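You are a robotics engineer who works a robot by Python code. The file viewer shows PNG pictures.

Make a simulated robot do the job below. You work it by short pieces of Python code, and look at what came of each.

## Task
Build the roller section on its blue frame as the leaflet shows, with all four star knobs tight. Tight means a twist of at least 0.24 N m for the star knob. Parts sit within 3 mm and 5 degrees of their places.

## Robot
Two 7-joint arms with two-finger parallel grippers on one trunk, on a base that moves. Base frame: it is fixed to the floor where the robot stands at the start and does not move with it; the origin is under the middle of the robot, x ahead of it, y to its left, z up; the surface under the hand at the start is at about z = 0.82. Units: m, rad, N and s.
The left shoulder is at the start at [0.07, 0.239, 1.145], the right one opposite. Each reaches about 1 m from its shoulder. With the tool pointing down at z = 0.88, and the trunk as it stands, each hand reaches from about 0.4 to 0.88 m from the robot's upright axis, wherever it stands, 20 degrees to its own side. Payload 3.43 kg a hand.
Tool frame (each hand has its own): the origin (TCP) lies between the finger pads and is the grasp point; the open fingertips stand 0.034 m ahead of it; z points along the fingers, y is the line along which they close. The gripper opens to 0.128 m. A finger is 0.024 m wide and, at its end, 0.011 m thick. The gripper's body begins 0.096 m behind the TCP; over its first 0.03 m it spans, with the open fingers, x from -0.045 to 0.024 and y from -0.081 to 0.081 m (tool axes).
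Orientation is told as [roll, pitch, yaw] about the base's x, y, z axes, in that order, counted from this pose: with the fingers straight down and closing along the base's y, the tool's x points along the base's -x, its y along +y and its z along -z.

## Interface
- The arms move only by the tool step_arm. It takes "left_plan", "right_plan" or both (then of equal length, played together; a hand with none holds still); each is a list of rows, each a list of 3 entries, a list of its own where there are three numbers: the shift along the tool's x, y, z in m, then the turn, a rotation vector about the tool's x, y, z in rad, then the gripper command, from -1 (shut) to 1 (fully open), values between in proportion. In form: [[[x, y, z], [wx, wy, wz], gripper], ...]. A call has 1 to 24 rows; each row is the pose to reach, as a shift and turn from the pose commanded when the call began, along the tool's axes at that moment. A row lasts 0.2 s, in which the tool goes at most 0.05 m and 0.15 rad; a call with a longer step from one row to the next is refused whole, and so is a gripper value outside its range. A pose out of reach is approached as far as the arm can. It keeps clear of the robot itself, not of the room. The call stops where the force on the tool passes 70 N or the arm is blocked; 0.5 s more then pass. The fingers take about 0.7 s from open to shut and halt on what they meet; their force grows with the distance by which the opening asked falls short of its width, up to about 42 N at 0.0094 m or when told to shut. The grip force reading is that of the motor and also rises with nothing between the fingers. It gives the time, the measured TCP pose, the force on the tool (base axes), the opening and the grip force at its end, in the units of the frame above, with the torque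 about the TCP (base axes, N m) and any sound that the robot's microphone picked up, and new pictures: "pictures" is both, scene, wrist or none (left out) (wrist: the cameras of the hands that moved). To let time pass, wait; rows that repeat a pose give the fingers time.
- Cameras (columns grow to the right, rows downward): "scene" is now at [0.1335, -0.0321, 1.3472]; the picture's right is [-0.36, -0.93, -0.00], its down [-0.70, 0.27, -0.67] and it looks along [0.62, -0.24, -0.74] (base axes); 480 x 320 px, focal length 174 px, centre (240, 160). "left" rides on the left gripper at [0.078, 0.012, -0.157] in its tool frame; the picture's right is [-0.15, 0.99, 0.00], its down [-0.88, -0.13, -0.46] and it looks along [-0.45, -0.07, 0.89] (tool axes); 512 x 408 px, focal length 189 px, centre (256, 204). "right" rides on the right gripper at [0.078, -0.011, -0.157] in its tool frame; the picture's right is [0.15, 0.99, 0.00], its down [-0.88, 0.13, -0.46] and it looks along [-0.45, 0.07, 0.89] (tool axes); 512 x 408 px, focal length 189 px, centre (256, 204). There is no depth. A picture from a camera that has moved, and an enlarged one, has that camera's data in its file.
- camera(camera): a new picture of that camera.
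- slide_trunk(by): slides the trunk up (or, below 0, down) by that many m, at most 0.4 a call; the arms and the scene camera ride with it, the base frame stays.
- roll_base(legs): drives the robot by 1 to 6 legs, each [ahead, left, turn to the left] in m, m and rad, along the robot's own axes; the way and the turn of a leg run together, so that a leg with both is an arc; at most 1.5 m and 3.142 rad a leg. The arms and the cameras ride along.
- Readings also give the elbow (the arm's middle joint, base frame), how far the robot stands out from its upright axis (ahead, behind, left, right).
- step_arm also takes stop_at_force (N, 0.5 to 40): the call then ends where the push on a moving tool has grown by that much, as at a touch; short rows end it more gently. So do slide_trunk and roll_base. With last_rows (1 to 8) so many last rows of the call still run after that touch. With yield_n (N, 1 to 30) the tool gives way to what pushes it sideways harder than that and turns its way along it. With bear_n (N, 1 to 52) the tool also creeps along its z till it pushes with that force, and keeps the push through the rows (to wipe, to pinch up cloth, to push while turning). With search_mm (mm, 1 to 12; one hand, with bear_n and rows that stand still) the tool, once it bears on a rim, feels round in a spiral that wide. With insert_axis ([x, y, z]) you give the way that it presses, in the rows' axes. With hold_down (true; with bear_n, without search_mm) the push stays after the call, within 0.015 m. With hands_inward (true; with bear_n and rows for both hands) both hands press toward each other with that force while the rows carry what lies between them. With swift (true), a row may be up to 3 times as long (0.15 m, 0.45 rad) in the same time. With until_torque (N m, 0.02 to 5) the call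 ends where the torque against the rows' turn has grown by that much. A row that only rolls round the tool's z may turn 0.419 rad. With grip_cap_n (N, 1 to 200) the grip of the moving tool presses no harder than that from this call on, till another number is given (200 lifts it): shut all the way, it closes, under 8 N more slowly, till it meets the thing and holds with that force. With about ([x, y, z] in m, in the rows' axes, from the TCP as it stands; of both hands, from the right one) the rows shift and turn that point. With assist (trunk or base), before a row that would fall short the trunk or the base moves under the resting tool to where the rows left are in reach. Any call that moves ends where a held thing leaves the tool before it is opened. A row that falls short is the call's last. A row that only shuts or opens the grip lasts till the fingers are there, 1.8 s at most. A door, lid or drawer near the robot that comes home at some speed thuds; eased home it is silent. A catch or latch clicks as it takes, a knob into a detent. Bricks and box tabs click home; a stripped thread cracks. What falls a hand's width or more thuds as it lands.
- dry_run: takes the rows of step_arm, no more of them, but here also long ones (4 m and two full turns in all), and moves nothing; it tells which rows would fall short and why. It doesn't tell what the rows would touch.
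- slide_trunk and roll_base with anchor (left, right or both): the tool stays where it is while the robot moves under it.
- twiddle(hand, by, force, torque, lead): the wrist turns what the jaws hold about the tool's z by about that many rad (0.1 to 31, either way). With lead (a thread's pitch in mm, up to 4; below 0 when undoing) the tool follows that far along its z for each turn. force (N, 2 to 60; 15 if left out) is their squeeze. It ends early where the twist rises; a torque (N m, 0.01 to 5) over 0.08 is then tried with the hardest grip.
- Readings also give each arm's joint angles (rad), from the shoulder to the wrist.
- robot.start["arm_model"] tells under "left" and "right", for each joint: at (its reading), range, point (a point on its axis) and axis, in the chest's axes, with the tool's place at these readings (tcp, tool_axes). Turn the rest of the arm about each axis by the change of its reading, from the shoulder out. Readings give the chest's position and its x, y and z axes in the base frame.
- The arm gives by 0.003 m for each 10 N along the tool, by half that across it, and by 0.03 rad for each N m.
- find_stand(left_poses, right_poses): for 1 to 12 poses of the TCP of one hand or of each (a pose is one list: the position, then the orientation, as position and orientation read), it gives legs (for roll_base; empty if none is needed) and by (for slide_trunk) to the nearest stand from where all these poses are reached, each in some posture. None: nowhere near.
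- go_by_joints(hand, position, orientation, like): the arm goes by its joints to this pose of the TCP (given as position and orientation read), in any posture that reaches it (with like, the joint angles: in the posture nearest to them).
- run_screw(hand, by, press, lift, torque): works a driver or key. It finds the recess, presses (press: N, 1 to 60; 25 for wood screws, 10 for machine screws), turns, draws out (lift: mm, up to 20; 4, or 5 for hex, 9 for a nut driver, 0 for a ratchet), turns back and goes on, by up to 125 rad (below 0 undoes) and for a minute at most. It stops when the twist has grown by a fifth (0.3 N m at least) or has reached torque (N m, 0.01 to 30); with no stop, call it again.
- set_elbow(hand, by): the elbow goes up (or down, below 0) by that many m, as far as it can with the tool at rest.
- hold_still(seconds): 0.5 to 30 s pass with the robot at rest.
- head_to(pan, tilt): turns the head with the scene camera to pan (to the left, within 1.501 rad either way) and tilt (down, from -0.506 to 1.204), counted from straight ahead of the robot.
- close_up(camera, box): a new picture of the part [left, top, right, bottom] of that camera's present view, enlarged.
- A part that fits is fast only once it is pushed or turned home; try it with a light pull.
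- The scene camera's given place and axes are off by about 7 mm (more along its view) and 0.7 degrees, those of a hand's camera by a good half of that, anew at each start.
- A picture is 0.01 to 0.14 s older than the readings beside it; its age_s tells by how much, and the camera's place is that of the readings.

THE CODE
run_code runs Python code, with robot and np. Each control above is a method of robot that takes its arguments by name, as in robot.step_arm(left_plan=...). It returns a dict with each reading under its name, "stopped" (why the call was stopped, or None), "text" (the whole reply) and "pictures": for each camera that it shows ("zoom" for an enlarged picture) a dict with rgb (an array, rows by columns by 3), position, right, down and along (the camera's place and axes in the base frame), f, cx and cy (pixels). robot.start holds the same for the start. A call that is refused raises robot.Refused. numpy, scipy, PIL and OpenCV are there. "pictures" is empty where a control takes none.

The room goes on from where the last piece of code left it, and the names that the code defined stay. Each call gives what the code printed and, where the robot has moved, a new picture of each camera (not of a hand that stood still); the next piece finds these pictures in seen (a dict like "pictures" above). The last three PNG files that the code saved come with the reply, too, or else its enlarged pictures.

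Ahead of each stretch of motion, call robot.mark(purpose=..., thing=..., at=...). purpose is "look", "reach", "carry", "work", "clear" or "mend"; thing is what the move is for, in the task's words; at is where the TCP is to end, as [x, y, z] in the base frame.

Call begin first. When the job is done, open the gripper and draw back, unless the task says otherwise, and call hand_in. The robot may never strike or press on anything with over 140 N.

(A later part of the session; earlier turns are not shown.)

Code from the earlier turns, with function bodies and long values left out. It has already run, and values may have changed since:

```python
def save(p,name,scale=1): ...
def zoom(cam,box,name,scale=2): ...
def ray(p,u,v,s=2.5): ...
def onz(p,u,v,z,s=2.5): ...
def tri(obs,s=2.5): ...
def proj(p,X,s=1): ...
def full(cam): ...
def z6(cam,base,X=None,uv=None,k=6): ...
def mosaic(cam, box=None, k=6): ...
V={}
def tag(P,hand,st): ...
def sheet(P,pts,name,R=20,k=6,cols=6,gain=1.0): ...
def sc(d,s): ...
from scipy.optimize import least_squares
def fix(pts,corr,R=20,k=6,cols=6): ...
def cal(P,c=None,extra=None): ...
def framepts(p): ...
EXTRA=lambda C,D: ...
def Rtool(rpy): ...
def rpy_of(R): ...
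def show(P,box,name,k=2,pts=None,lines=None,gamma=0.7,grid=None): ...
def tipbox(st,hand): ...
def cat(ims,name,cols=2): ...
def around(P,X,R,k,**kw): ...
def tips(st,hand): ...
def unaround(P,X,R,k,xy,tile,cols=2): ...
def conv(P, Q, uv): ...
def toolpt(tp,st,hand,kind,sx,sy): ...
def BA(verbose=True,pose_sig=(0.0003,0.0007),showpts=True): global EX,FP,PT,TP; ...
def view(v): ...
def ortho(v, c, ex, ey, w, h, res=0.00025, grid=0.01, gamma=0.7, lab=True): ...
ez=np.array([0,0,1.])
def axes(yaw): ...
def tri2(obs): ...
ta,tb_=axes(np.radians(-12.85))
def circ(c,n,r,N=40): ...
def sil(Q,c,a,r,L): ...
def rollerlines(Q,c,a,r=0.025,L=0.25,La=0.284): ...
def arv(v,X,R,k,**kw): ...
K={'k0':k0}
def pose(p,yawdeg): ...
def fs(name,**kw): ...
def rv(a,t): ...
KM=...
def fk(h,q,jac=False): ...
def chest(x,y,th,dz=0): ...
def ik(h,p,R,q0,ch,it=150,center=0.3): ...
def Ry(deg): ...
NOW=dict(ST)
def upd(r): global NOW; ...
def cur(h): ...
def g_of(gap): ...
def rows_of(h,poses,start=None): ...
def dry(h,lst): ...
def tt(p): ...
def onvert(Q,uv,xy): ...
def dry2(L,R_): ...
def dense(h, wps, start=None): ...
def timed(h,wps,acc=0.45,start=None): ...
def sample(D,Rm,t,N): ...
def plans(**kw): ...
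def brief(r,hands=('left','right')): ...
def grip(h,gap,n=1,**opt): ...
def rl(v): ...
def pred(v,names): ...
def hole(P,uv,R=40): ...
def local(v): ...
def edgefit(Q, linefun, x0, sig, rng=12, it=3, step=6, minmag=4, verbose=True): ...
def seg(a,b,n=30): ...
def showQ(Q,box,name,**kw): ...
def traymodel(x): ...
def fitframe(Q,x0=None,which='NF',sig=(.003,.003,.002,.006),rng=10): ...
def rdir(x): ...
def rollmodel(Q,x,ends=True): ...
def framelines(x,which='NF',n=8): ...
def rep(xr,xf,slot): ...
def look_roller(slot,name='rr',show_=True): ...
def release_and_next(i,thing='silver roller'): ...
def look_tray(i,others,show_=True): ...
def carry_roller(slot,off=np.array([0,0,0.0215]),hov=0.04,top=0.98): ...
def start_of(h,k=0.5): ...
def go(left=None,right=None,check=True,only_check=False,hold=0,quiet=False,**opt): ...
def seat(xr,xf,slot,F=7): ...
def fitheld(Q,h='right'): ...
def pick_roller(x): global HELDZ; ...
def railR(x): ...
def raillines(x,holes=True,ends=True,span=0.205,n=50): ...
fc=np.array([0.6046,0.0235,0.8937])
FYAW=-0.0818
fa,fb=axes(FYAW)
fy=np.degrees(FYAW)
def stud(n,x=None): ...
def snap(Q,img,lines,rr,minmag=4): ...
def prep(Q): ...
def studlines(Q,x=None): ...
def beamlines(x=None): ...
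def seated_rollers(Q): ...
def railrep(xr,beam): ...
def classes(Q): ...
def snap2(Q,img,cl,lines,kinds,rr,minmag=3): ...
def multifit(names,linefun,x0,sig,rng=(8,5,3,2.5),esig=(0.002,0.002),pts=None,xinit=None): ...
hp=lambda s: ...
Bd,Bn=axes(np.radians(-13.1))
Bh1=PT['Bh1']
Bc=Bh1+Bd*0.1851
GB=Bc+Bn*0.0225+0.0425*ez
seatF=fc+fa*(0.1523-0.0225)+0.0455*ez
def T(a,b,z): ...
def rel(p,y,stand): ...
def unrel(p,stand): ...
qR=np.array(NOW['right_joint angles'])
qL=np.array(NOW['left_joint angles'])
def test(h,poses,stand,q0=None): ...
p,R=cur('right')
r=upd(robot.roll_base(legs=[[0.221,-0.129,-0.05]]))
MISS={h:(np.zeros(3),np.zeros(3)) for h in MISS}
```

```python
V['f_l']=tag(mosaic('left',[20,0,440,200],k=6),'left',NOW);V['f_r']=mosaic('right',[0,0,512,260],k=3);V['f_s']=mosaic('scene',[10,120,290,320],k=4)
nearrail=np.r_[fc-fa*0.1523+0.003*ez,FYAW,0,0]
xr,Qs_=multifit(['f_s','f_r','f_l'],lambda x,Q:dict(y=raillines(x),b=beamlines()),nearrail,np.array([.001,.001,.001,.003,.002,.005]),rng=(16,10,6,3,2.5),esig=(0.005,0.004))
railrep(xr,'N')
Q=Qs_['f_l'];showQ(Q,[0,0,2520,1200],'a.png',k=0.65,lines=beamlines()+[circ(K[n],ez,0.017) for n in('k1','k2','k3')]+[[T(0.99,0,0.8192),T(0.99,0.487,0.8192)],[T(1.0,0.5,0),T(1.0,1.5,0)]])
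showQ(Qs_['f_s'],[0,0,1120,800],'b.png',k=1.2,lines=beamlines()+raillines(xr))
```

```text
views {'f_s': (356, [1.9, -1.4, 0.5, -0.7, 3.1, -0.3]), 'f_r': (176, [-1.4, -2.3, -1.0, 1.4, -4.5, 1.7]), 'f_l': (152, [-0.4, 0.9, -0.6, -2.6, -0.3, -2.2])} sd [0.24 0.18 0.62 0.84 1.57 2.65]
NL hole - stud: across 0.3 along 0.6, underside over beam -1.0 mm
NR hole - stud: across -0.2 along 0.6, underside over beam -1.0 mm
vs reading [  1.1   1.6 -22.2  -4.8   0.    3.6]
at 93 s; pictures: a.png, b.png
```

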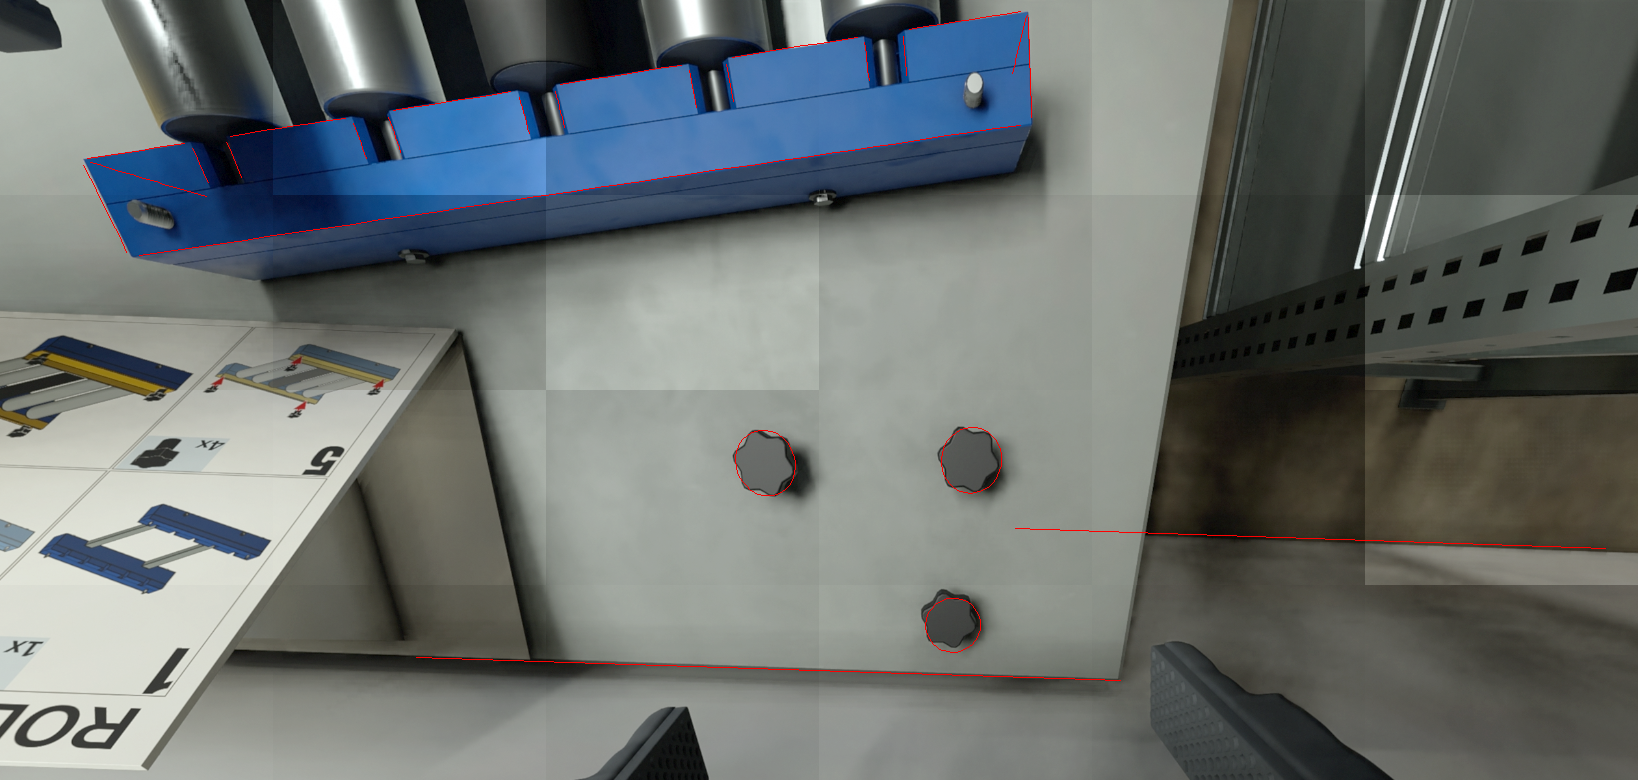

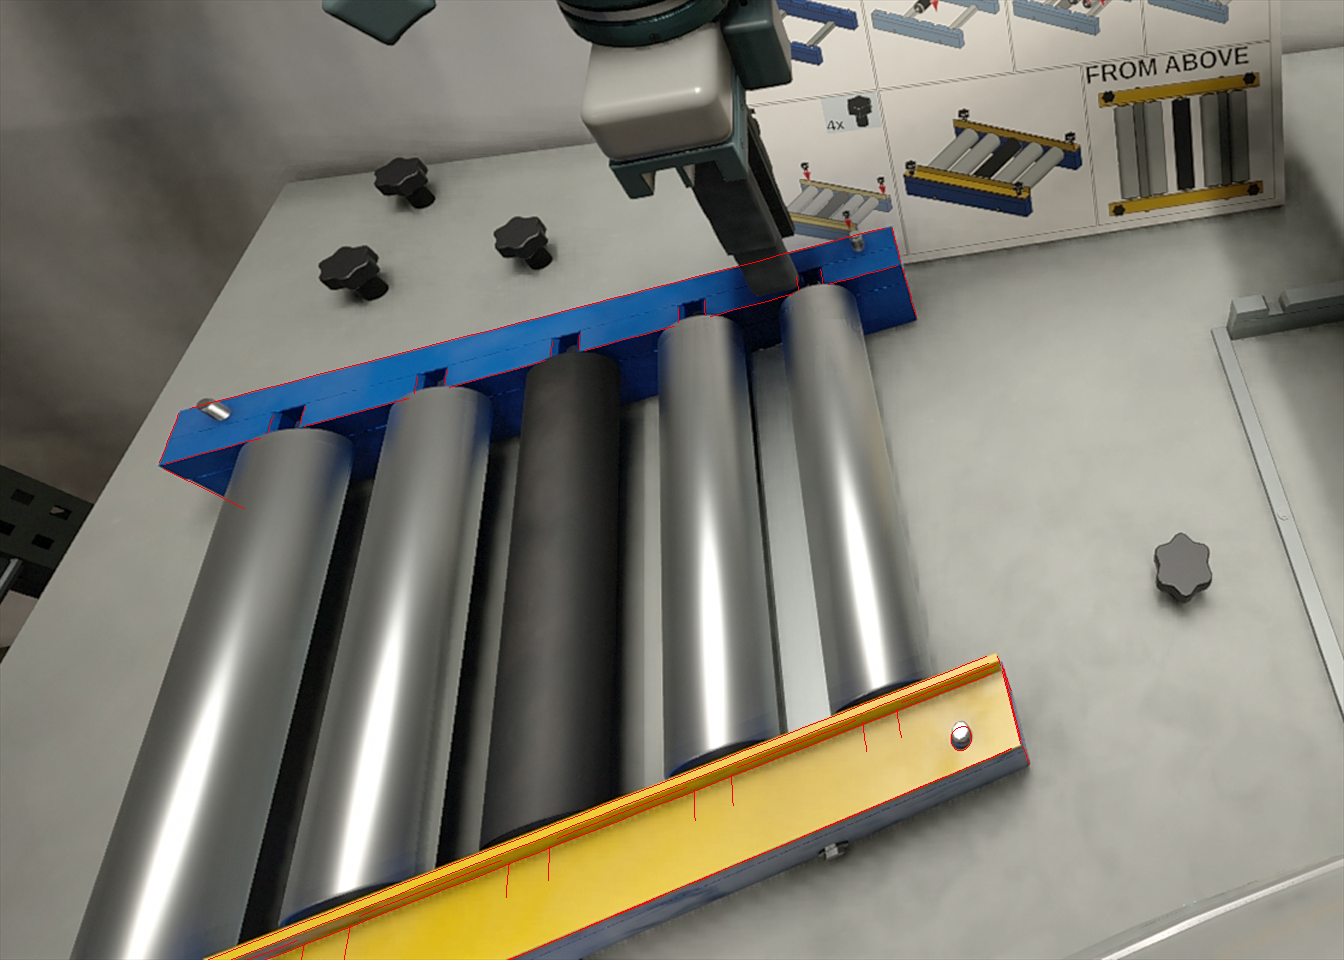

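```python
r=go(right=[dict(p=[GB[0],GB[1],0.975],yaw=-193.1,r=0.06),dict(p=GB+0.028*ez,v=0.15)])
V['rb']=tag(mosaic('right',[190,0,330,280],k=6),'right',NOW);Q=local('rb')
xB0=np.r_[Bc,np.radians(76.9),0,0]
xB=edgefit(Q,lambda x:raillines(x,False,False),xB0,np.array([.003,.003,.0002,.008,.0005,.0005]),rng=18)
p,R=cur('right');print('lip - tcp',R.T@(xB[:3]+railR(xB)@[0.0225,0,0.02]-p),np.degrees(xB[3]))
showQ(Q,[0,0,840,1680],'a.png',k=0.6,lines=raillines(xB))
```

```text
18 rows; right miss mm [0.8 0.9 0.4] mrad [ 2.7 -1.7  1. ]
right p [ 0.5953 -0.7953  0.8931] rpy° [ -0.17   0.06 166.96] F [-0.3, 0.2, -0.6] T [0.0, 0.01, 0.01] gap 0.0262 grip 0.0 
   q [1.297, 1.637, -1.381, 1.824, -1.573, 1.48, 0.361] elbow [0.2555, -0.8074, 1.1597]
t 98.2 stopped: None base [0.2127, -0.1338, -0.055] chest [0.2189, -0.1367, 1.1543]
  > right joints allow a turn about the tool's z of: [2.618, -3.316]
edgefit n 103 inliers 65 median px 0.67 x [ 0.5893 -0.8186  0.8221  1.3399  0.      0.    ]
lip - tcp [-0.0006  0.0017  0.051 ] 76.76842284240244
at 98 s; pictures: scene, right, a.png
```

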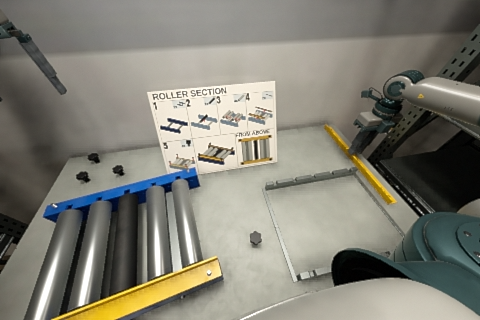

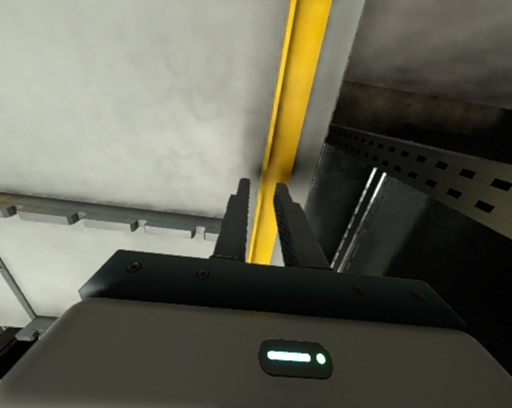

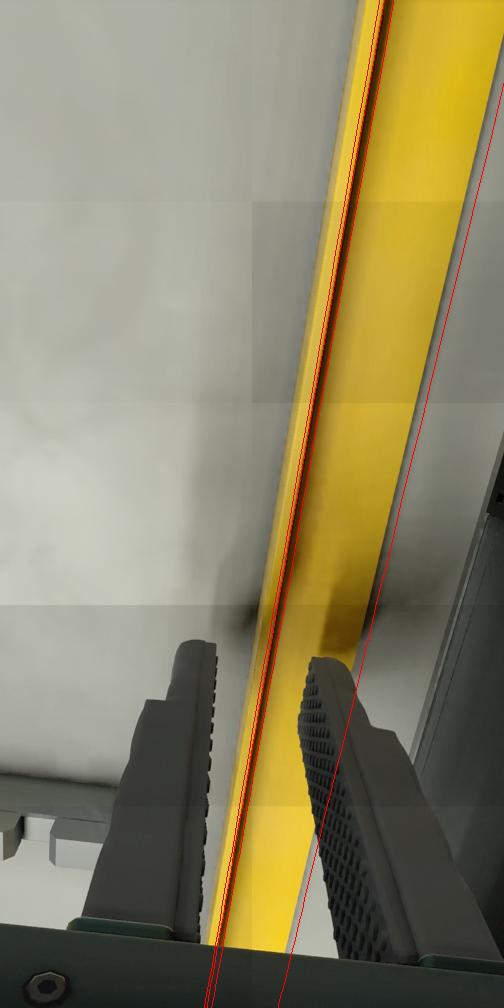

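```python
xB=edgefit(Q,lambda x:raillines(x,False,False),np.r_[xB[:3]+Bn*0.0028,xB[3:]],np.array([.003,.003,.0002,.008,.0005,.0005]),rng=7)
lip=xB[:3]+railR(xB)@[0.0225,0,0.02];print('lip - tcp',R.T@(lip-p),np.degrees(xB[3]))
showQ(Q,[0,0,840,1680],'a.png',k=0.5,lines=raillines(xB))
assert np.abs((R.T@(lip-p))[:2]).max()<0.004
q=lip.copy();q[2]=0.8652
r=go(right=[dict(p=q,yaw=np.degrees(xB[3])+90,v=0.08)])
r=grip('right',0.0)
p,R=cur('right');INH=R.T@(xB[:3]-p);INH[1]=0.0225;print(INH)
Rn=Ry(fy-90);seatF=fc+fa*0.1523+0.003*ez-Rn@INH;print(seatF)
mv=[dict(p=p+0.02*ez,r=0,v=0.1),dict(p=[p[0],p[1],0.97],r=0.04,v=0.2),dict(p=T(.70,-.575,0.995),yaw=-172,r=0.05,v=0.2),dict(p=T(.70,-.42,0.998),yaw=-112,r=0.06),dict(p=[seatF[0],seatF[1],0.998],R=Rn,r=0.025),dict(p=seatF+0.024*ez,v=0.1)]
PL=plans(right=mv)['right'];print(len(PL))
for pp,RR,g in PL:
    e=[tt(pp+RR@(INH+[s*0.21,0,0.003])) for s in(1,-1)];print(tt(pp),round(np.degrees(rpy_of(RR)[2])),e[0],e[1],'leaf clr %.3f'%(0.796+0.571*(e[0][2]-0.82)-e[0][0]) if -0.37<e[0][1]<0.1 else '')
```

```text
edgefit n 83 inliers 65 median px 0.27 x [ 0.59   -0.8156  0.8221  1.34    0.     -0.0002]
lip - tcp [-0.0006 -0.0013  0.051 ] 76.7789015382708
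3 rows; right miss mm [1.  1.8 0.5] mrad [ 4.6 -2.1  3.2]
right p [ 0.5961 -0.7919  0.8657] rpy° [ -0.29   0.06 166.96] F [0.8, -0.9, -0.5] T [0.0, -0.01, -0.03] gap 0.0262 grip 0.2 
   q [1.253, 1.628, -1.414, 1.822, -1.592, 1.407, 0.37] elbow [0.2581, -0.8075, 1.1597]
t 99.3 stopped: None base [0.2127, -0.1338, -0.055] chest [0.219, -0.1368, 1.1543]
  > right joints allow a turn about the tool's z of: [2.618, -3.316]
right p [ 0.5961 -0.7921  0.8657] rpy° [  0.29   0.   166.85] F [-0.1, 0.0, 0.9] T [0.05, -0.07, -0.07] gap 0.0034 grip 41.8 
   q [1.253, 1.627, -1.414, 1.824, -1.599, 1.41, 0.375] elbow [0.2582, -0.8044, 1.158]
t 99.8 stopped: None base [0.2127, -0.1338, -0.055] chest [0.2188, -0.1365, 1.1543]
  > right joints allow a turn about the tool's z of: [2.618, -3.316]
[-0.0006  0.0225  0.0437]
[0.734  0.0135 0.9404]
28
[ 0.757 -0.64   0.88 ] 167 [ 0.967 -0.664  0.833] [ 0.547 -0.661  0.833] 
[ 0.757 -0.64   0.904] 167 [ 0.967 -0.664  0.857] [ 0.547 -0.661  0.857] 
[ 0.757 -0.639  0.941] 167 [ 0.966 -0.662  0.895] [ 0.546 -0.661  0.895] 
[ 0.744 -0.625  0.973] 172 [ 0.954 -0.63   0.926] [ 0.536 -0.664  0.926] 
[ 0.726 -0.604  0.984] 179 [ 0.936 -0.585  0.937] [ 0.524 -0.668  0.937] 
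[ 0.713 -0.584  0.989] -175 [ 0.919 -0.54   0.943] [ 0.52  -0.671  0.943] 
[ 0.705 -0.565  0.993] -168 [ 0.904 -0.496  0.946] [ 0.524 -0.675  0.946] 
[ 0.701 -0.545  0.995] -160 [ 0.89  -0.452  0.948] [ 0.536 -0.677  0.948] 
[ 0.7   -0.525  0.996] -153 [ 0.875 -0.408  0.949] [ 0.553 -0.678  0.949] 
[ 0.7   -0.505  0.996] -145 [ 0.857 -0.364  0.95 ] [ 0.576 -0.676  0.95 ] leaf clr 0.013
[ 0.7   -0.484  0.997] -137 [ 0.836 -0.323  0.95 ] [ 0.601 -0.671  0.95 ] leaf clr 0.034
[ 0.7   -0.463  0.997] -129 [ 0.813 -0.285  0.95 ] [ 0.627 -0.662  0.95 ] leaf clr 0.057
[ 0.7   -0.436  0.998] -121 [ 0.787 -0.244  0.951] [ 0.656 -0.643  0.951] leaf clr 0.084
[ 0.701 -0.397  0.998] -113 [ 0.761 -0.195  0.951] [ 0.684 -0.608  0.951] leaf clr 0.110
[ 0.701 -0.351  0.998] -110 [ 0.75  -0.146  0.951] [ 0.698 -0.563  0.951] leaf clr 0.121
[ 0.702 -0.305  0.998] -109 [ 0.746 -0.099  0.951] [ 0.704 -0.517  0.951] leaf clr 0.125
[ 0.703 -0.259  0.998] -107 [ 0.742 -0.052  0.951] [ 0.709 -0.471  0.951] leaf clr 0.129
[ 0.704 -0.213  0.998] -106 [ 0.738 -0.005  0.951] [ 0.715 -0.424  0.951] leaf clr 0.133
[ 0.705 -0.167  0.998] -105 [0.734 0.042 0.951] [ 0.721 -0.378  0.951] leaf clr 0.137
[ 0.706 -0.121  0.998] -103 [0.731 0.088 0.951] [ 0.727 -0.332  0.951] leaf clr 0.140
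[ 0.707 -0.075  0.998] -102 [0.727 0.135 0.951] [ 0.733 -0.285  0.951] 
[ 0.708 -0.029  0.998] -101 [0.723 0.181 0.951] [ 0.739 -0.238  0.951] 
[0.709 0.017 0.998] -99 [0.719 0.228 0.951] [ 0.745 -0.192  0.951] 
[0.71  0.063 0.998] -98 [0.715 0.274 0.951] [ 0.751 -0.145  0.951] 
[0.711 0.109 0.998] -97 [0.711 0.32  0.951] [ 0.756 -0.098  0.951] 
[0.712 0.154 0.998] -95 [0.707 0.365 0.951] [ 0.762 -0.052  0.951] 
[0.713 0.176 0.979] -95 [0.705 0.386 0.932] [ 0.765 -0.029  0.932] 
[0.713 0.176 0.964] -95 [0.705 0.387 0.918] [ 0.765 -0.029  0.918]
at 100 s; pictures: scene, right, a.png
```

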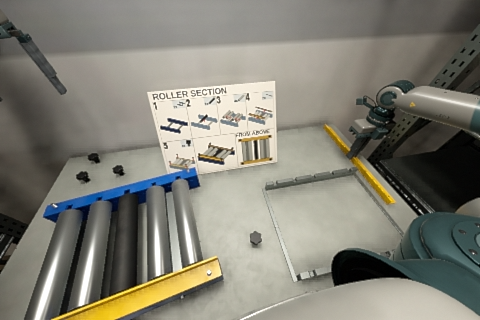

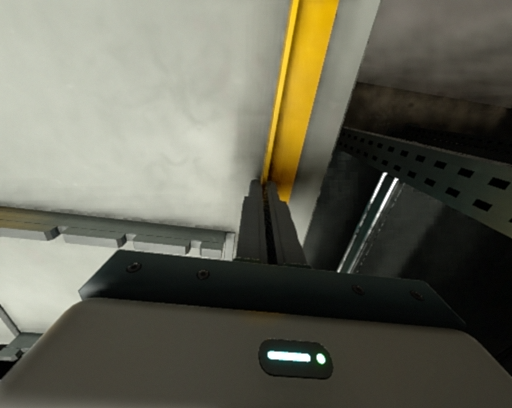

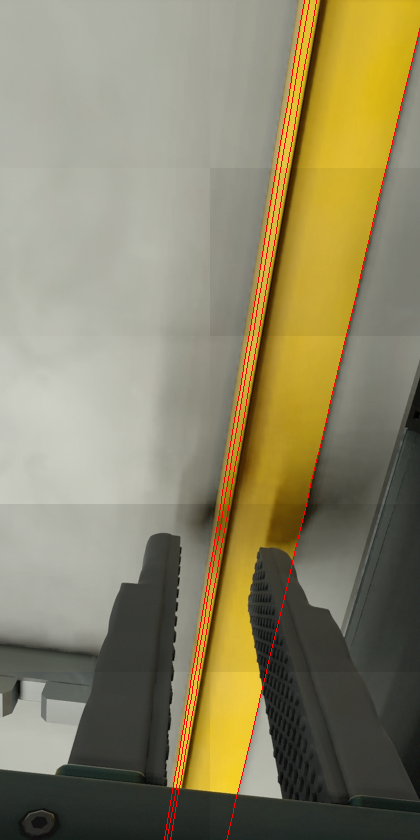

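```python
robot.mark(purpose='carry',thing='second yellow rail',at=seatF.tolist())
mv1=[dict(p=p+0.02*ez,r=0,v=0.1),dict(p=[p[0],p[1],0.965],r=0.04,v=0.2),dict(p=T(.705,-.53,0.998),yaw=-113,v=0.22)]
PL=plans(right=mv1)['right'];print(len(PL),[tt(pp+RR@(INH+[0.21,0,0.003])).tolist() for pp,RR,g in PL[4::2]])
r=go(right=mv1)
assert 0.002<r['right_finger_gap']<0.005 and r['right_force'][2]<-1
r=go(right=[dict(p=[seatF[0],seatF[1],0.998],R=Rn,r=0.025,v=0.22),dict(p=seatF+0.024*ez,v=0.1)])
```

```text
15 [[0.956, -0.591, 0.922], [0.933, -0.52, 0.93], [0.897, -0.454, 0.936], [0.851, -0.396, 0.942], [0.796, -0.348, 0.948], [0.764, -0.328, 0.951]]
15 rows; right miss mm [ 1.4 -0.8 -0.1] mrad [ 6.   3.9 -4.8]
right p [ 0.5709 -0.6743  0.9979] rpy° [  -0.34    0.23 -113.27] F [-0.6, 0.4, -2.7] T [0.0, -0.01, -0.03] gap 0.0034 grip 42.1 
   q [1.356, 1.613, -1.117, 2.162, -1.428, 1.761, -0.651] elbow [0.2606, -0.8069, 1.1664]
t 103.3 stopped: None base [0.2127, -0.1338, -0.055] chest [0.2191, -0.1367, 1.1542]
  > right joints allow a turn about the tool's z of: [3.665, -2.269]
19 rows; right miss mm [-0.4 -2.2  0.4] mrad [ 2.1  0.8 -3.4]
right p [0.7336 0.0113 0.9648] rpy° [ -0.06   0.11 -94.88] F [1.4, 0.5, -2.5] T [-0.02, 0.01, -0.03] gap 0.0034 grip 41.7 
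   q [1.578, -0.101, -1.461, 1.532, -1.571, 1.676, 0.094] elbow [0.6994, -0.3233, 1.1685]
t 108.4 stopped: None base [0.2127, -0.1338, -0.055] chest [0.2216, -0.1329, 1.1622]
  > right joints allow a turn about the tool's z of: [2.967, -2.967]
at 108 s; pictures: scene, right
```

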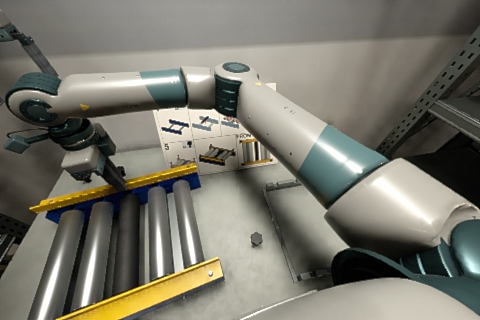

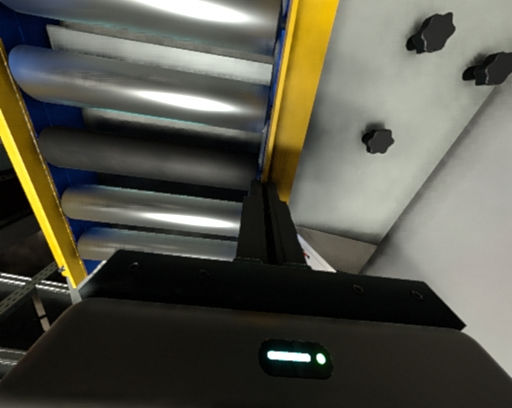

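```python
V['g_l']=mosaic('left',[20,0,320,90],k=6);V['g_s']=mosaic('scene',[15,150,230,320],k=6);V['g_r']=mosaic('right',[0,0,380,290],k=3)
p,R=cur('right');x0=np.r_[p+R@INH,NOW['right_orientation'][2]-np.pi/2,0,0]
def farlines():
    c=fc;P=lambda u,v,w=0:c+fa*u+fb*v+w*ez;L=beamlines()
    L.append(seg(P(0.164,-.205,-.0703),P(0.164,.205,-.0703),30))
    for t in(-0.21,0.21): L.append(seg(P(0.164,t,-.004),P(0.164,t,-.064),12))
    return L
show(V['g_l'],[0,0,1800,540],'a.png',k=0.9,lines=raillines(x0,n=2))
show(V['g_s'],[0,0,1290,500],'b.png',k=1.25,lines=raillines(x0,n=2))
```

```text
at 108 s; pictures: a.png, b.png
```

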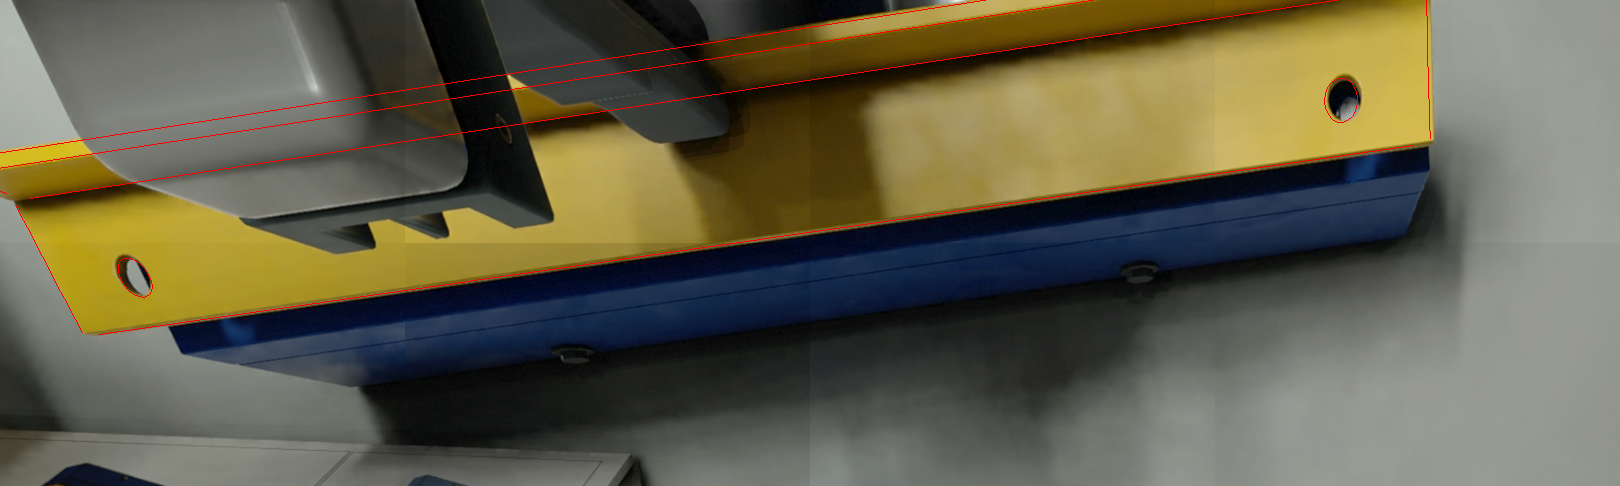

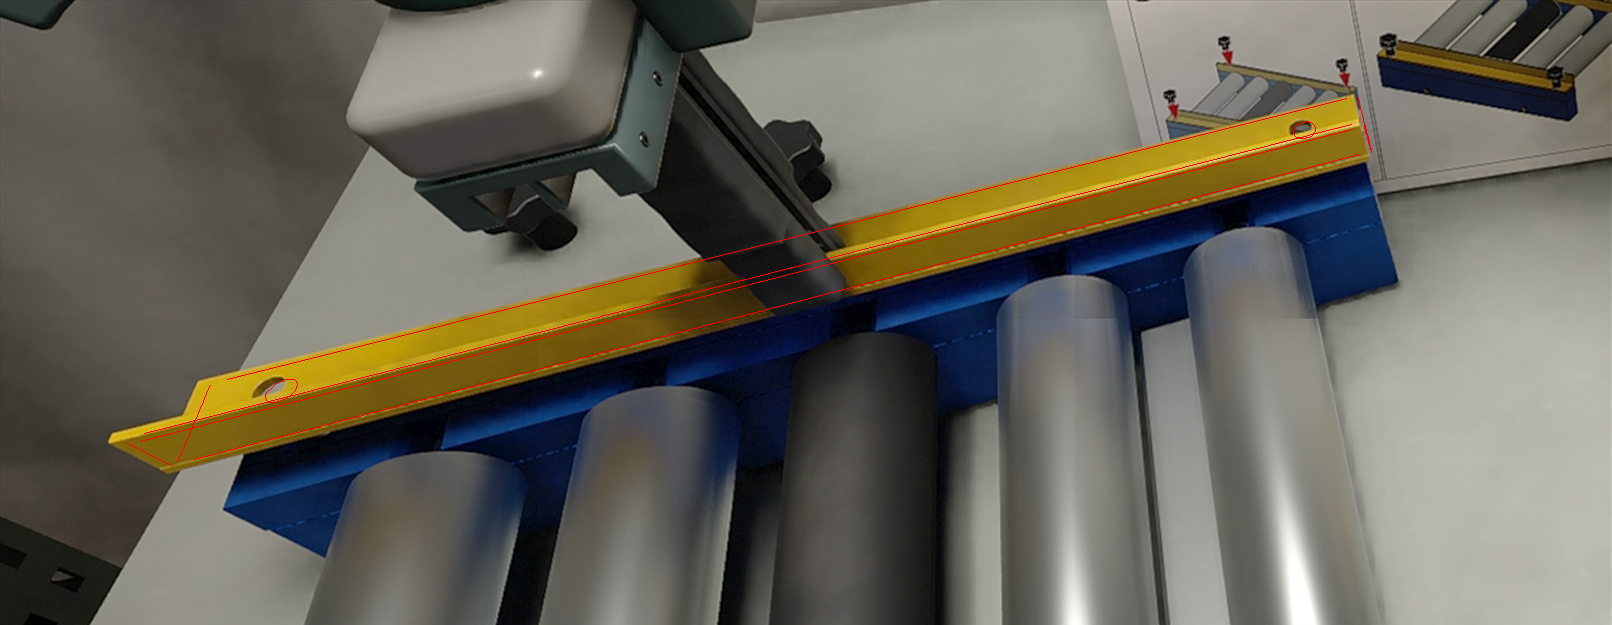

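```python
h1=hole(V['g_l'],(134/.9,275/.9),R=40);h2=hole(V['g_l'],(1343/.9,98/.9),R=45);h3=hole(V['g_s'],(1301/1.25,126/1.25),R=14);print(h1,h2,h3)
def rail2(x):
    c=np.array(x[:3]);R=railR(x);P=lambda *q:c+R@np.array(q)
    return raillines(x)
xr,Qs_=multifit(['g_s','g_r','g_l'],lambda x,Q:dict(y=rail2(x)+raillines(nearrail+[0,0.0006,0,0,0,0]),b=farlines()),x0,np.array([.002,.002,.001,.006,.01,.02]),rng=(10,6,3,2.5),pts=[('g_l',hp(1),h1),('g_l',hp(-1),h2)])
railrep(xr,'F')
a_=showQ(Qs_['g_l'],[0,0,1800,540],None,k=0.9,lines=raillines(xr,n=2)+farlines()+[circ(stud(n)+0.015*ez,ez,0.0025) for n in('FL','FR')])
b_=showQ(Qs_['g_s'],[0,0,1290,500],None,k=1.25,lines=raillines(xr,n=2)+farlines());cat([a_,b_],'a.png',1)
```

```text
[147.8532 305.8321] [1494.2228  109.3604] [1040.3625  101.6375]
views {'g_s': (505, [3.0, -1.3, 0.9, -0.6, 5.1, -0.3]), 'g_r': (110, [-1.0, -1.6, -1.6, 3.3, -0.5, 3.2]), 'g_l': (215, [-0.7, -1.4, 0.4, 1.1, -1.3, -0.2])} sd [0.05 0.1  0.11 0.28 0.68 2.42]
FR hole - stud: across -1.2 along -2.3, underside over beam 25.5 mm
FL hole - stud: across 0.4 along -2.3, underside over beam 25.7 mm
vs reading [-0.3 -0.   1.2 -0.9 -0.4 54.3]
at 108 s; pictures: a.png
```

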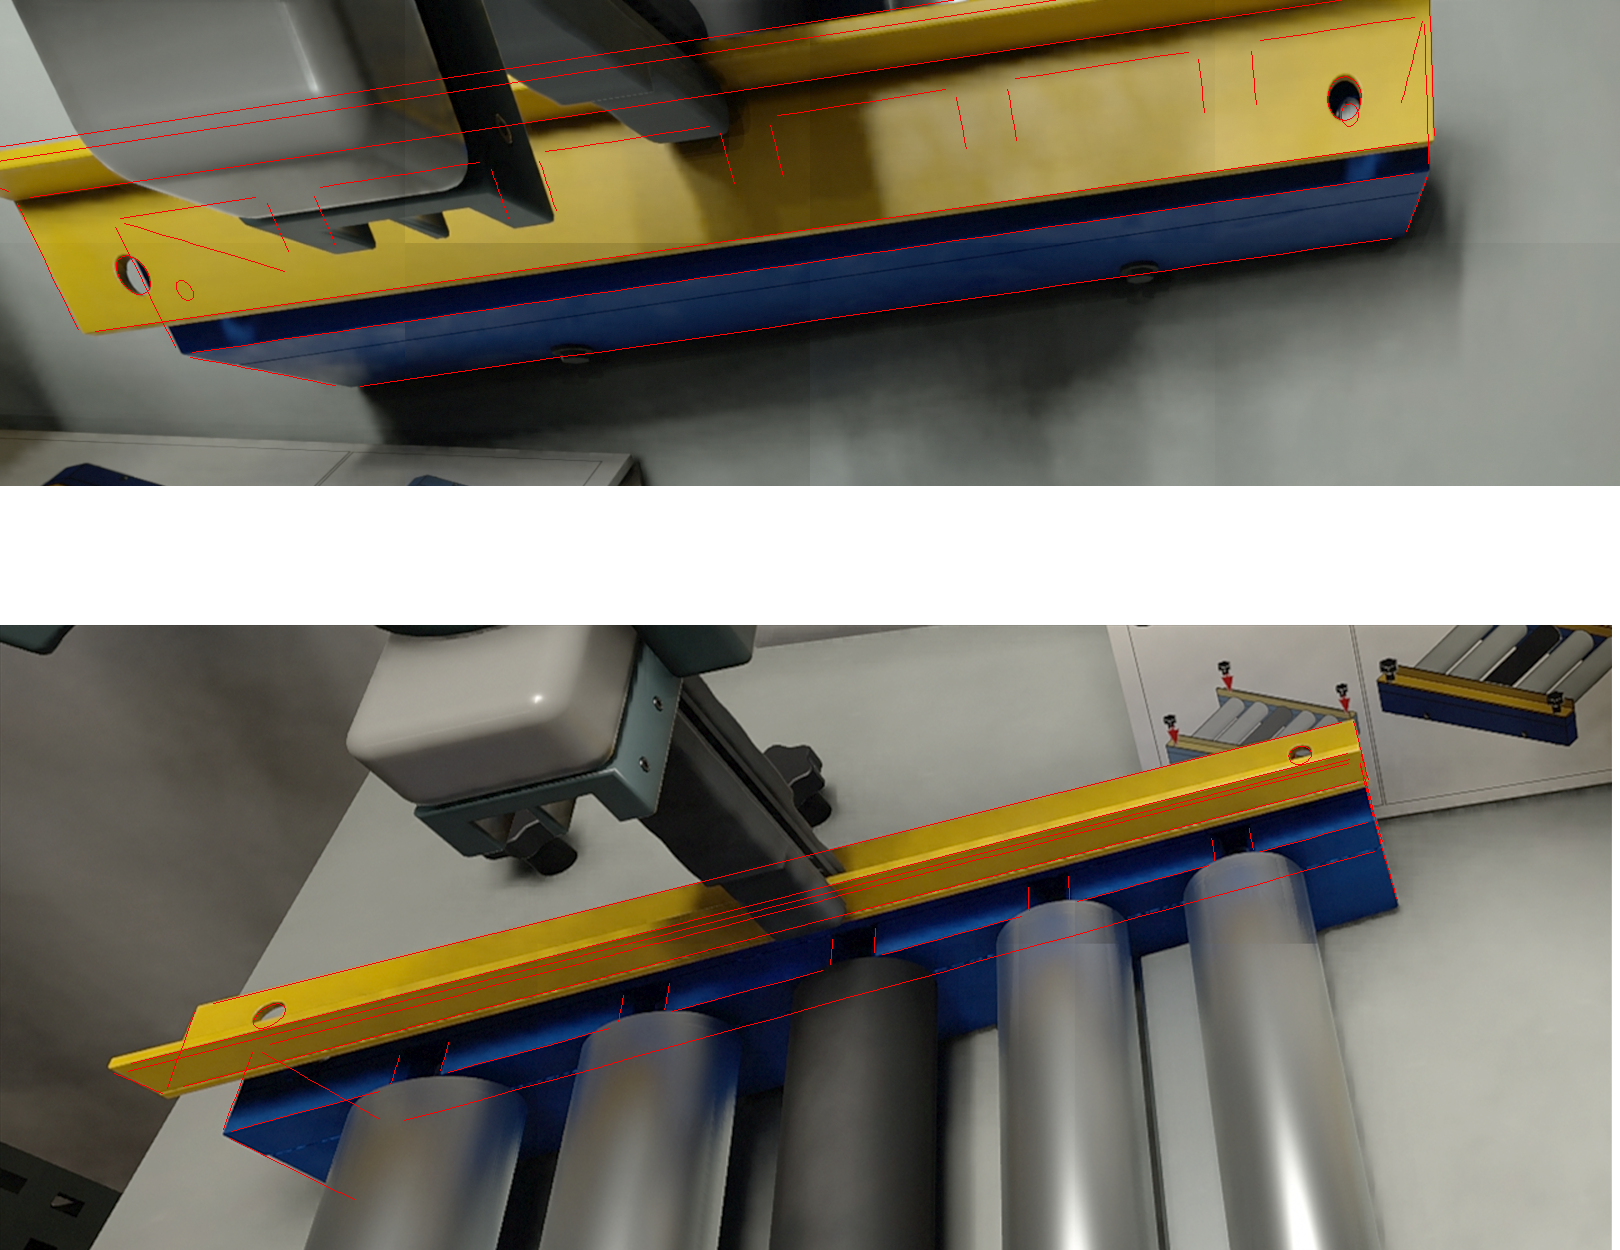

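```python
p,R=cur('right');R2=rv(ez,0.0043)@R
q=p+fa*0.0004+fb*0.0024
r=go(right=[dict(p=q-0.006*ez,R=R2,r=0.001,v=0.015),dict(p=q-0.0245*ez,v=0.025)],stop_at_force=3)
V['g_l']=mosaic('left',[20,0,320,90],k=6);show(V['g_l'],[0,0,1800,540],'a.png',k=0.9)
```

```text
6 rows; right miss mm [0.5 1.  0.7] mrad [ 0.8 -2.1  0.7]
right p [0.7347 0.0147 0.941 ] rpy° [  0.06   0.17 -94.6 ] F [0.1, 0.2, -1.4] T [-0.03, 0.04, 0.02] gap 0.0034 grip 41.7 
   q [1.546, -0.103, -1.491, 1.534, -1.604, 1.648, 0.089] elbow [0.6998, -0.3255, 1.156]
t 110.1 stopped: None base [0.2127, -0.1338, -0.055] chest [0.2216, -0.1326, 1.1622]
  > right joints allow a turn about the tool's z of: [2.967, -2.967]
at 110 s; pictures: scene, right, a.png
```

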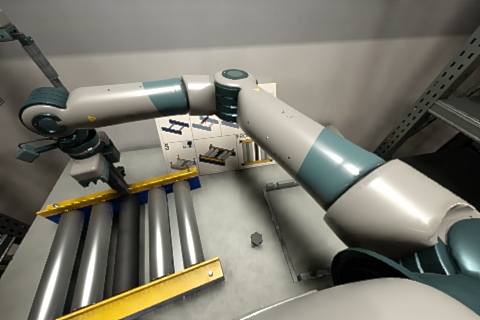

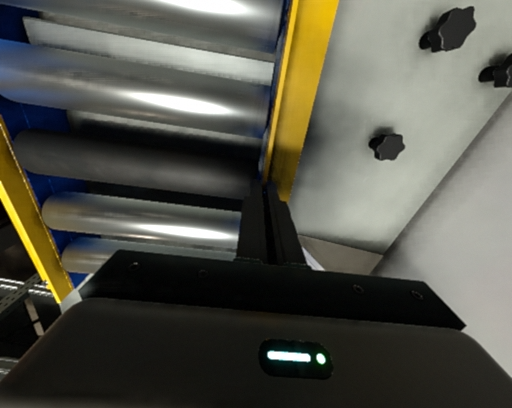

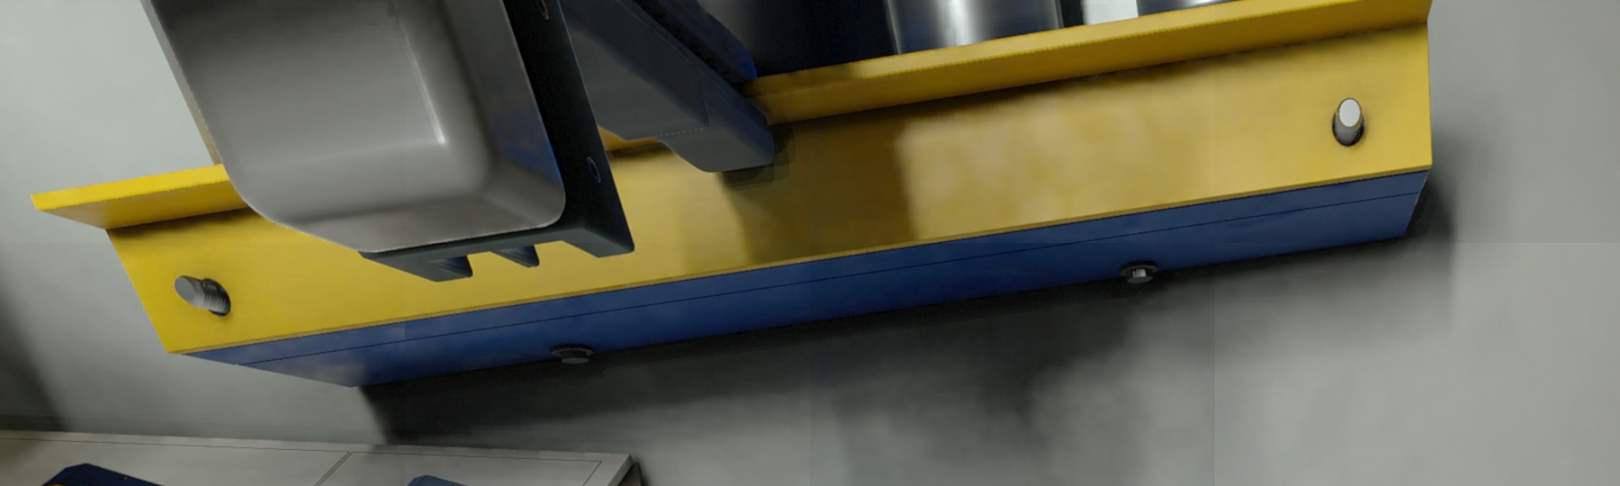

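```python
def star(c,ph,r0=0.0153,r1=0.00145,n=73,R=np.eye(3)):
    t=np.linspace(0,2*np.pi,n);r=r0+r1*np.cos(6*(t-ph))+0.0002*np.cos(12*(t-ph))
    return np.array(c)+np.stack([r*np.cos(t),r*np.sin(t),0*t],1)@R.T
def fitknob(Q,c,ph,rng=8,sig=(.003,.003,.0003,.2)):
    return edgefit(Q,lambda x:[star(x[:3],x[3])],np.r_[c,ph],np.array(sig),rng=rng,it=4,minmag=3)
V['k_r']=mosaic('right',[350,0,512,180],k=6)
Ql=cal(V['f_l'],None,np.array([-0.4,0.9,-0.6,-2.6,-0.3,-2.2])*1e-3);Qr=cal(V['k_r'],None,np.array([-1.0,-1.6,-1.6,3.3,-0.5,3.2])*1e-3)
ims=[];KK={}
for n,uv,ph in(('k1',(968,460),9),('k2',(764,463),5),('k3',(950,621),5)):
    c=onz(Ql,uv[0]/.65,uv[1]/.65,0.8562,s=1);x=fitknob(Ql,c,np.radians(ph));KK[n]=x;print(n,x[:3],np.degrees(x[3]),tt(x[:3]))
    Ql['cam']='none';Qr['cam']='none'
    ims+=[around(Ql,x[:3],70,3,lines=[star(x[:3],x[3])],gamma=.5)]
for n in KK: x=KK[n];ims+=[around(Qr,x[:3],140,1.5,lines=[star(x[:3],x[3]),star(x[:3]-0.012*ez,x[3]),circ(x[:3]-0.037*ez,ez,0.007)],gamma=.45)]
cat(ims,'a.png',3)
```

```text
edgefit n 73 inliers 64 median px 0.69 x [0.9124 0.1715 0.8688 0.1373]
k1 [0.9124 0.1715 0.8688] 7.865235988621087 [0.851 0.37  0.869]
edgefit n 69 inliers 66 median px 0.5 x [0.8933 0.0579 0.8563 0.0812]
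k2 [0.8933 0.0579 0.8563] 4.652320910240212 [0.858 0.255 0.856]
edgefit n 72 inliers 70 median px 0.48 x [1.0009 0.1452 0.8562 0.0754]
k3 [1.0009 0.1452 0.8562] 4.3195416715661015 [0.944 0.364 0.856]
at 110 s; pictures: a.png
```

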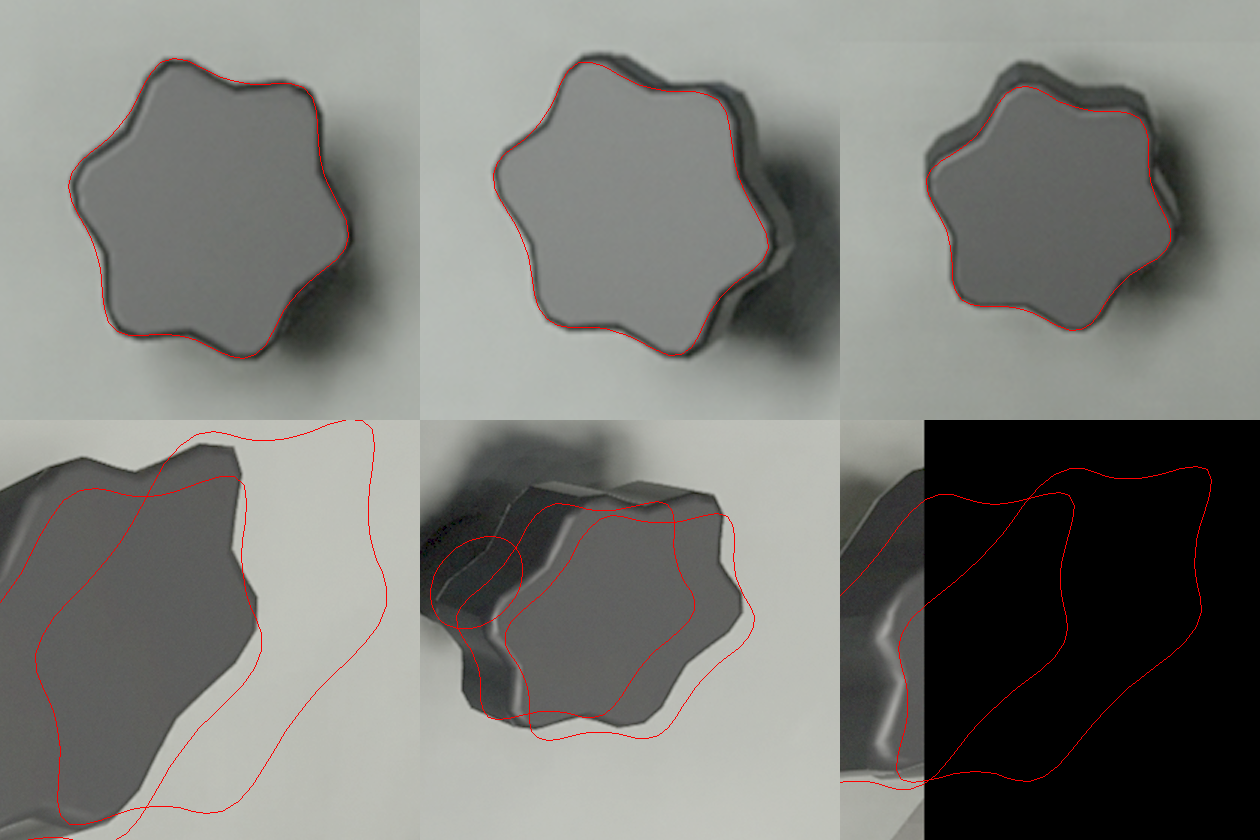

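```python
def edgefit(Q,linefun,x0,sig,rng=12,it=3,minmag=4,verbose=True):
    img=prep(Q);x=np.array(x0,float);x00=x.copy()
    for k in range(it):
        idx,N,Tg=snap(Q,img,linefun(x),max(2.5,rng/(1.7**k)),minmag)
        def res(x):
            U=[proj(Q,np.array(l)) for l in linefun(x)];u=np.array([U[a][b] for a,b in idx]);e=((u-Tg)*N).sum(1)
            return np.concatenate([np.sign(e)*np.sqrt(np.log1p(e*e)),(x-x00)/sig])
        sol=least_squares(res,x,x_scale=sig);x=sol.x
    e=np.sqrt(np.expm1(sol.fun[:len(idx)]**2))
    if verbose: print('edgefit n',len(idx),'inliers',int((e<1.5).sum()),'median px',round(float(np.median(e)),2),'x',x)
    return x
KK['k1']=np.array([0.9133,0.172,0.8562,0.137]);KD=0.021
p,R=cur('right')
robot.mark(purpose='clear',thing='second yellow rail',at=(p+0.03*ez).tolist())
r=go(right=[dict(p=p+0.001*ez,gap=0.02,r=0,v=0.003),dict(p=p+0.012*ez,gap=0.026,r=0,v=0.05),dict(p=p+0.03*ez,v=0.1)])
p,R=cur('right');G3=KK['k3'][:3]+KD*ez
robot.mark(purpose='reach',thing='star knob',at=G3.tolist())
RP_=np.array([0.64,-0.45,1.0])
r=go(right=[dict(p=p+0.035*ez,r=0.03),dict(p=[0.66,-0.25,1.005],yaw=-55,r=0.1),dict(p=RP_,yaw=-20,gap=0.05)],left=[dict(p=G3-0.018*ta+0.045*ez,yaw=0,gap=0.05,v=0.1)])
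```

```text
5 rows; right miss mm [-2.2 -1.4  0.6] mrad [-2.7  4.2  0. ]
right p [0.7325 0.0133 0.9716] rpy° [ -0.17   0.   -94.6 ] F [1.7, -0.2, -0.3] T [0.03, 0.0, 0.0] gap 0.0259 grip 0.0 
   q [1.588, -0.108, -1.457, 1.524, -1.56, 1.682, 0.089] elbow [0.6966, -0.3253, 1.1749]
t 112.3 stopped: None base [0.2127, -0.1338, -0.055] chest [0.2214, -0.1327, 1.1622]
  > right joints allow a turn about the tool's z of: [2.793, -2.967]
13 rows; left miss mm [ 1.  -2.   1.2] mrad [ 1.  4. -3.]
13 rows; right miss mm [ 1.9 -0.3 -2.8] mrad [ 2.7 -4.2  1.1]
left p [0.9844 0.1472 0.9234] rpy° [ 0.06  0.23 -0.17] F [0.0, 0.4, -0.3] T [-0.01, -0.05, 0.02] gap 0.0503 grip 0.1 
   q [1.62, 0.613, -1.681, 1.127, -1.499, 1.515, -2.578] elbow [0.6799, 0.2997, 1.1787]
right p [ 0.6419 -0.4503  0.9972] rpy° [  0.23  -0.17 -19.94] F [0.3, -0.2, -0.4] T [0.01, -0.02, -0.02] gap 0.0498 grip 0.0 
   q [1.513, 1.052, -1.264, 2.313, -1.421, 1.775, -1.576] elbow [0.4885, -0.7484, 1.1607]
t 116.5 stopped: None base [0.2127, -0.1338, -0.055] chest [0.2202, -0.1359, 1.1658]
  > left joints allow a turn about the tool's z of: [0.349, -5.585]
  > right joints allow a turn about the tool's z of: [4.538, -1.396]
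at 116 s; pictures: scene, right, left
```

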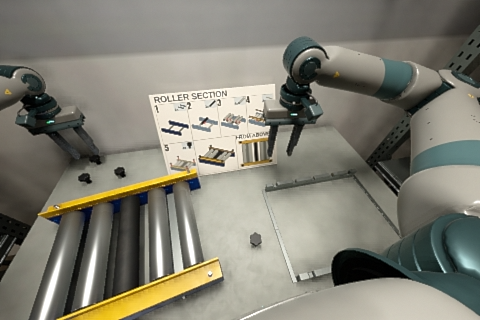

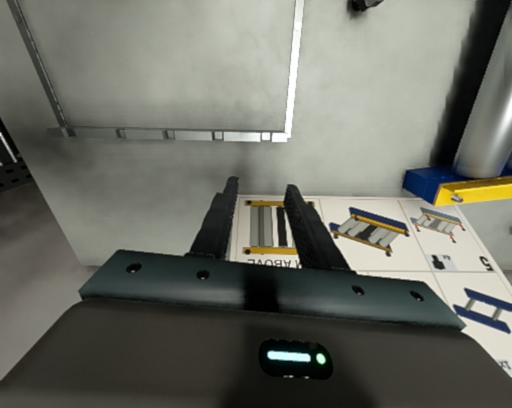

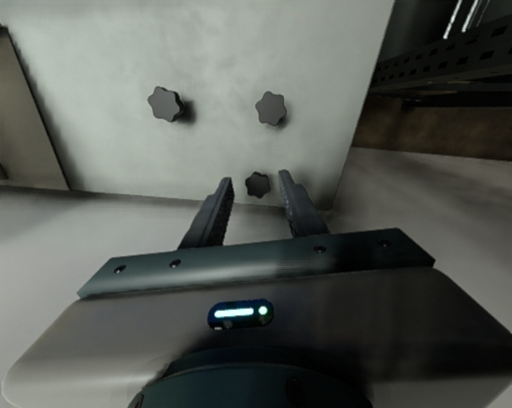

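```python
V['kl']=tag(mosaic('left',[135,70,310,220],k=6),'left',NOW);Q=local('kl');KL={}
for n in KK:
    KL[n]=fitknob(Q,KK[n][:3],KK[n][3],rng=14,sig=(.003,.003,.0003,.05));print(n,((KL[n]-KK[n])*1e3).round(1))
showQ(Q,[0,0,1050,900],'a.png',k=1.3,lines=[star(x[:3],x[3]) for x in KL.values()]+[star(KL['k2'][:3]-0.012*ez,KL['k2'][3])]+tipbox(NOW,'left')+[[T(0.99,0.2,0.8192),T(0.99,0.487,0.8192)]],gamma=.5)
# free height of the knob tops: two views
for n in KK: print(n,*tri([(Ql,*proj(Ql,KK[n][:3])),(Q,*proj(Q,KL[n][:3]))],s=1))
```

```text
edgefit n 54 inliers 42 median px 0.9 x [0.9131 0.1726 0.8565 0.1465]
k1 [-0.2  0.6  0.3  9.5]
edgefit n 62 inliers 52 median px 0.84 x [0.8927 0.0581 0.8563 0.0789]
k2 [-0.6  0.2  0.  -2.3]
edgefit n 60 inliers 53 median px 0.64 x [1.0014 0.1462 0.8566 0.0751]
k3 [ 0.4  0.9  0.3 -0.3]
k1 [0.9128 0.1719 0.866 ] [0.2, 0.2]
k2 [0.893  0.0581 0.8567] [0.3, 0.3]
k3 [1.0005 0.1458 0.8583] [0.5, 0.5]
at 116 s; pictures: a.png
```

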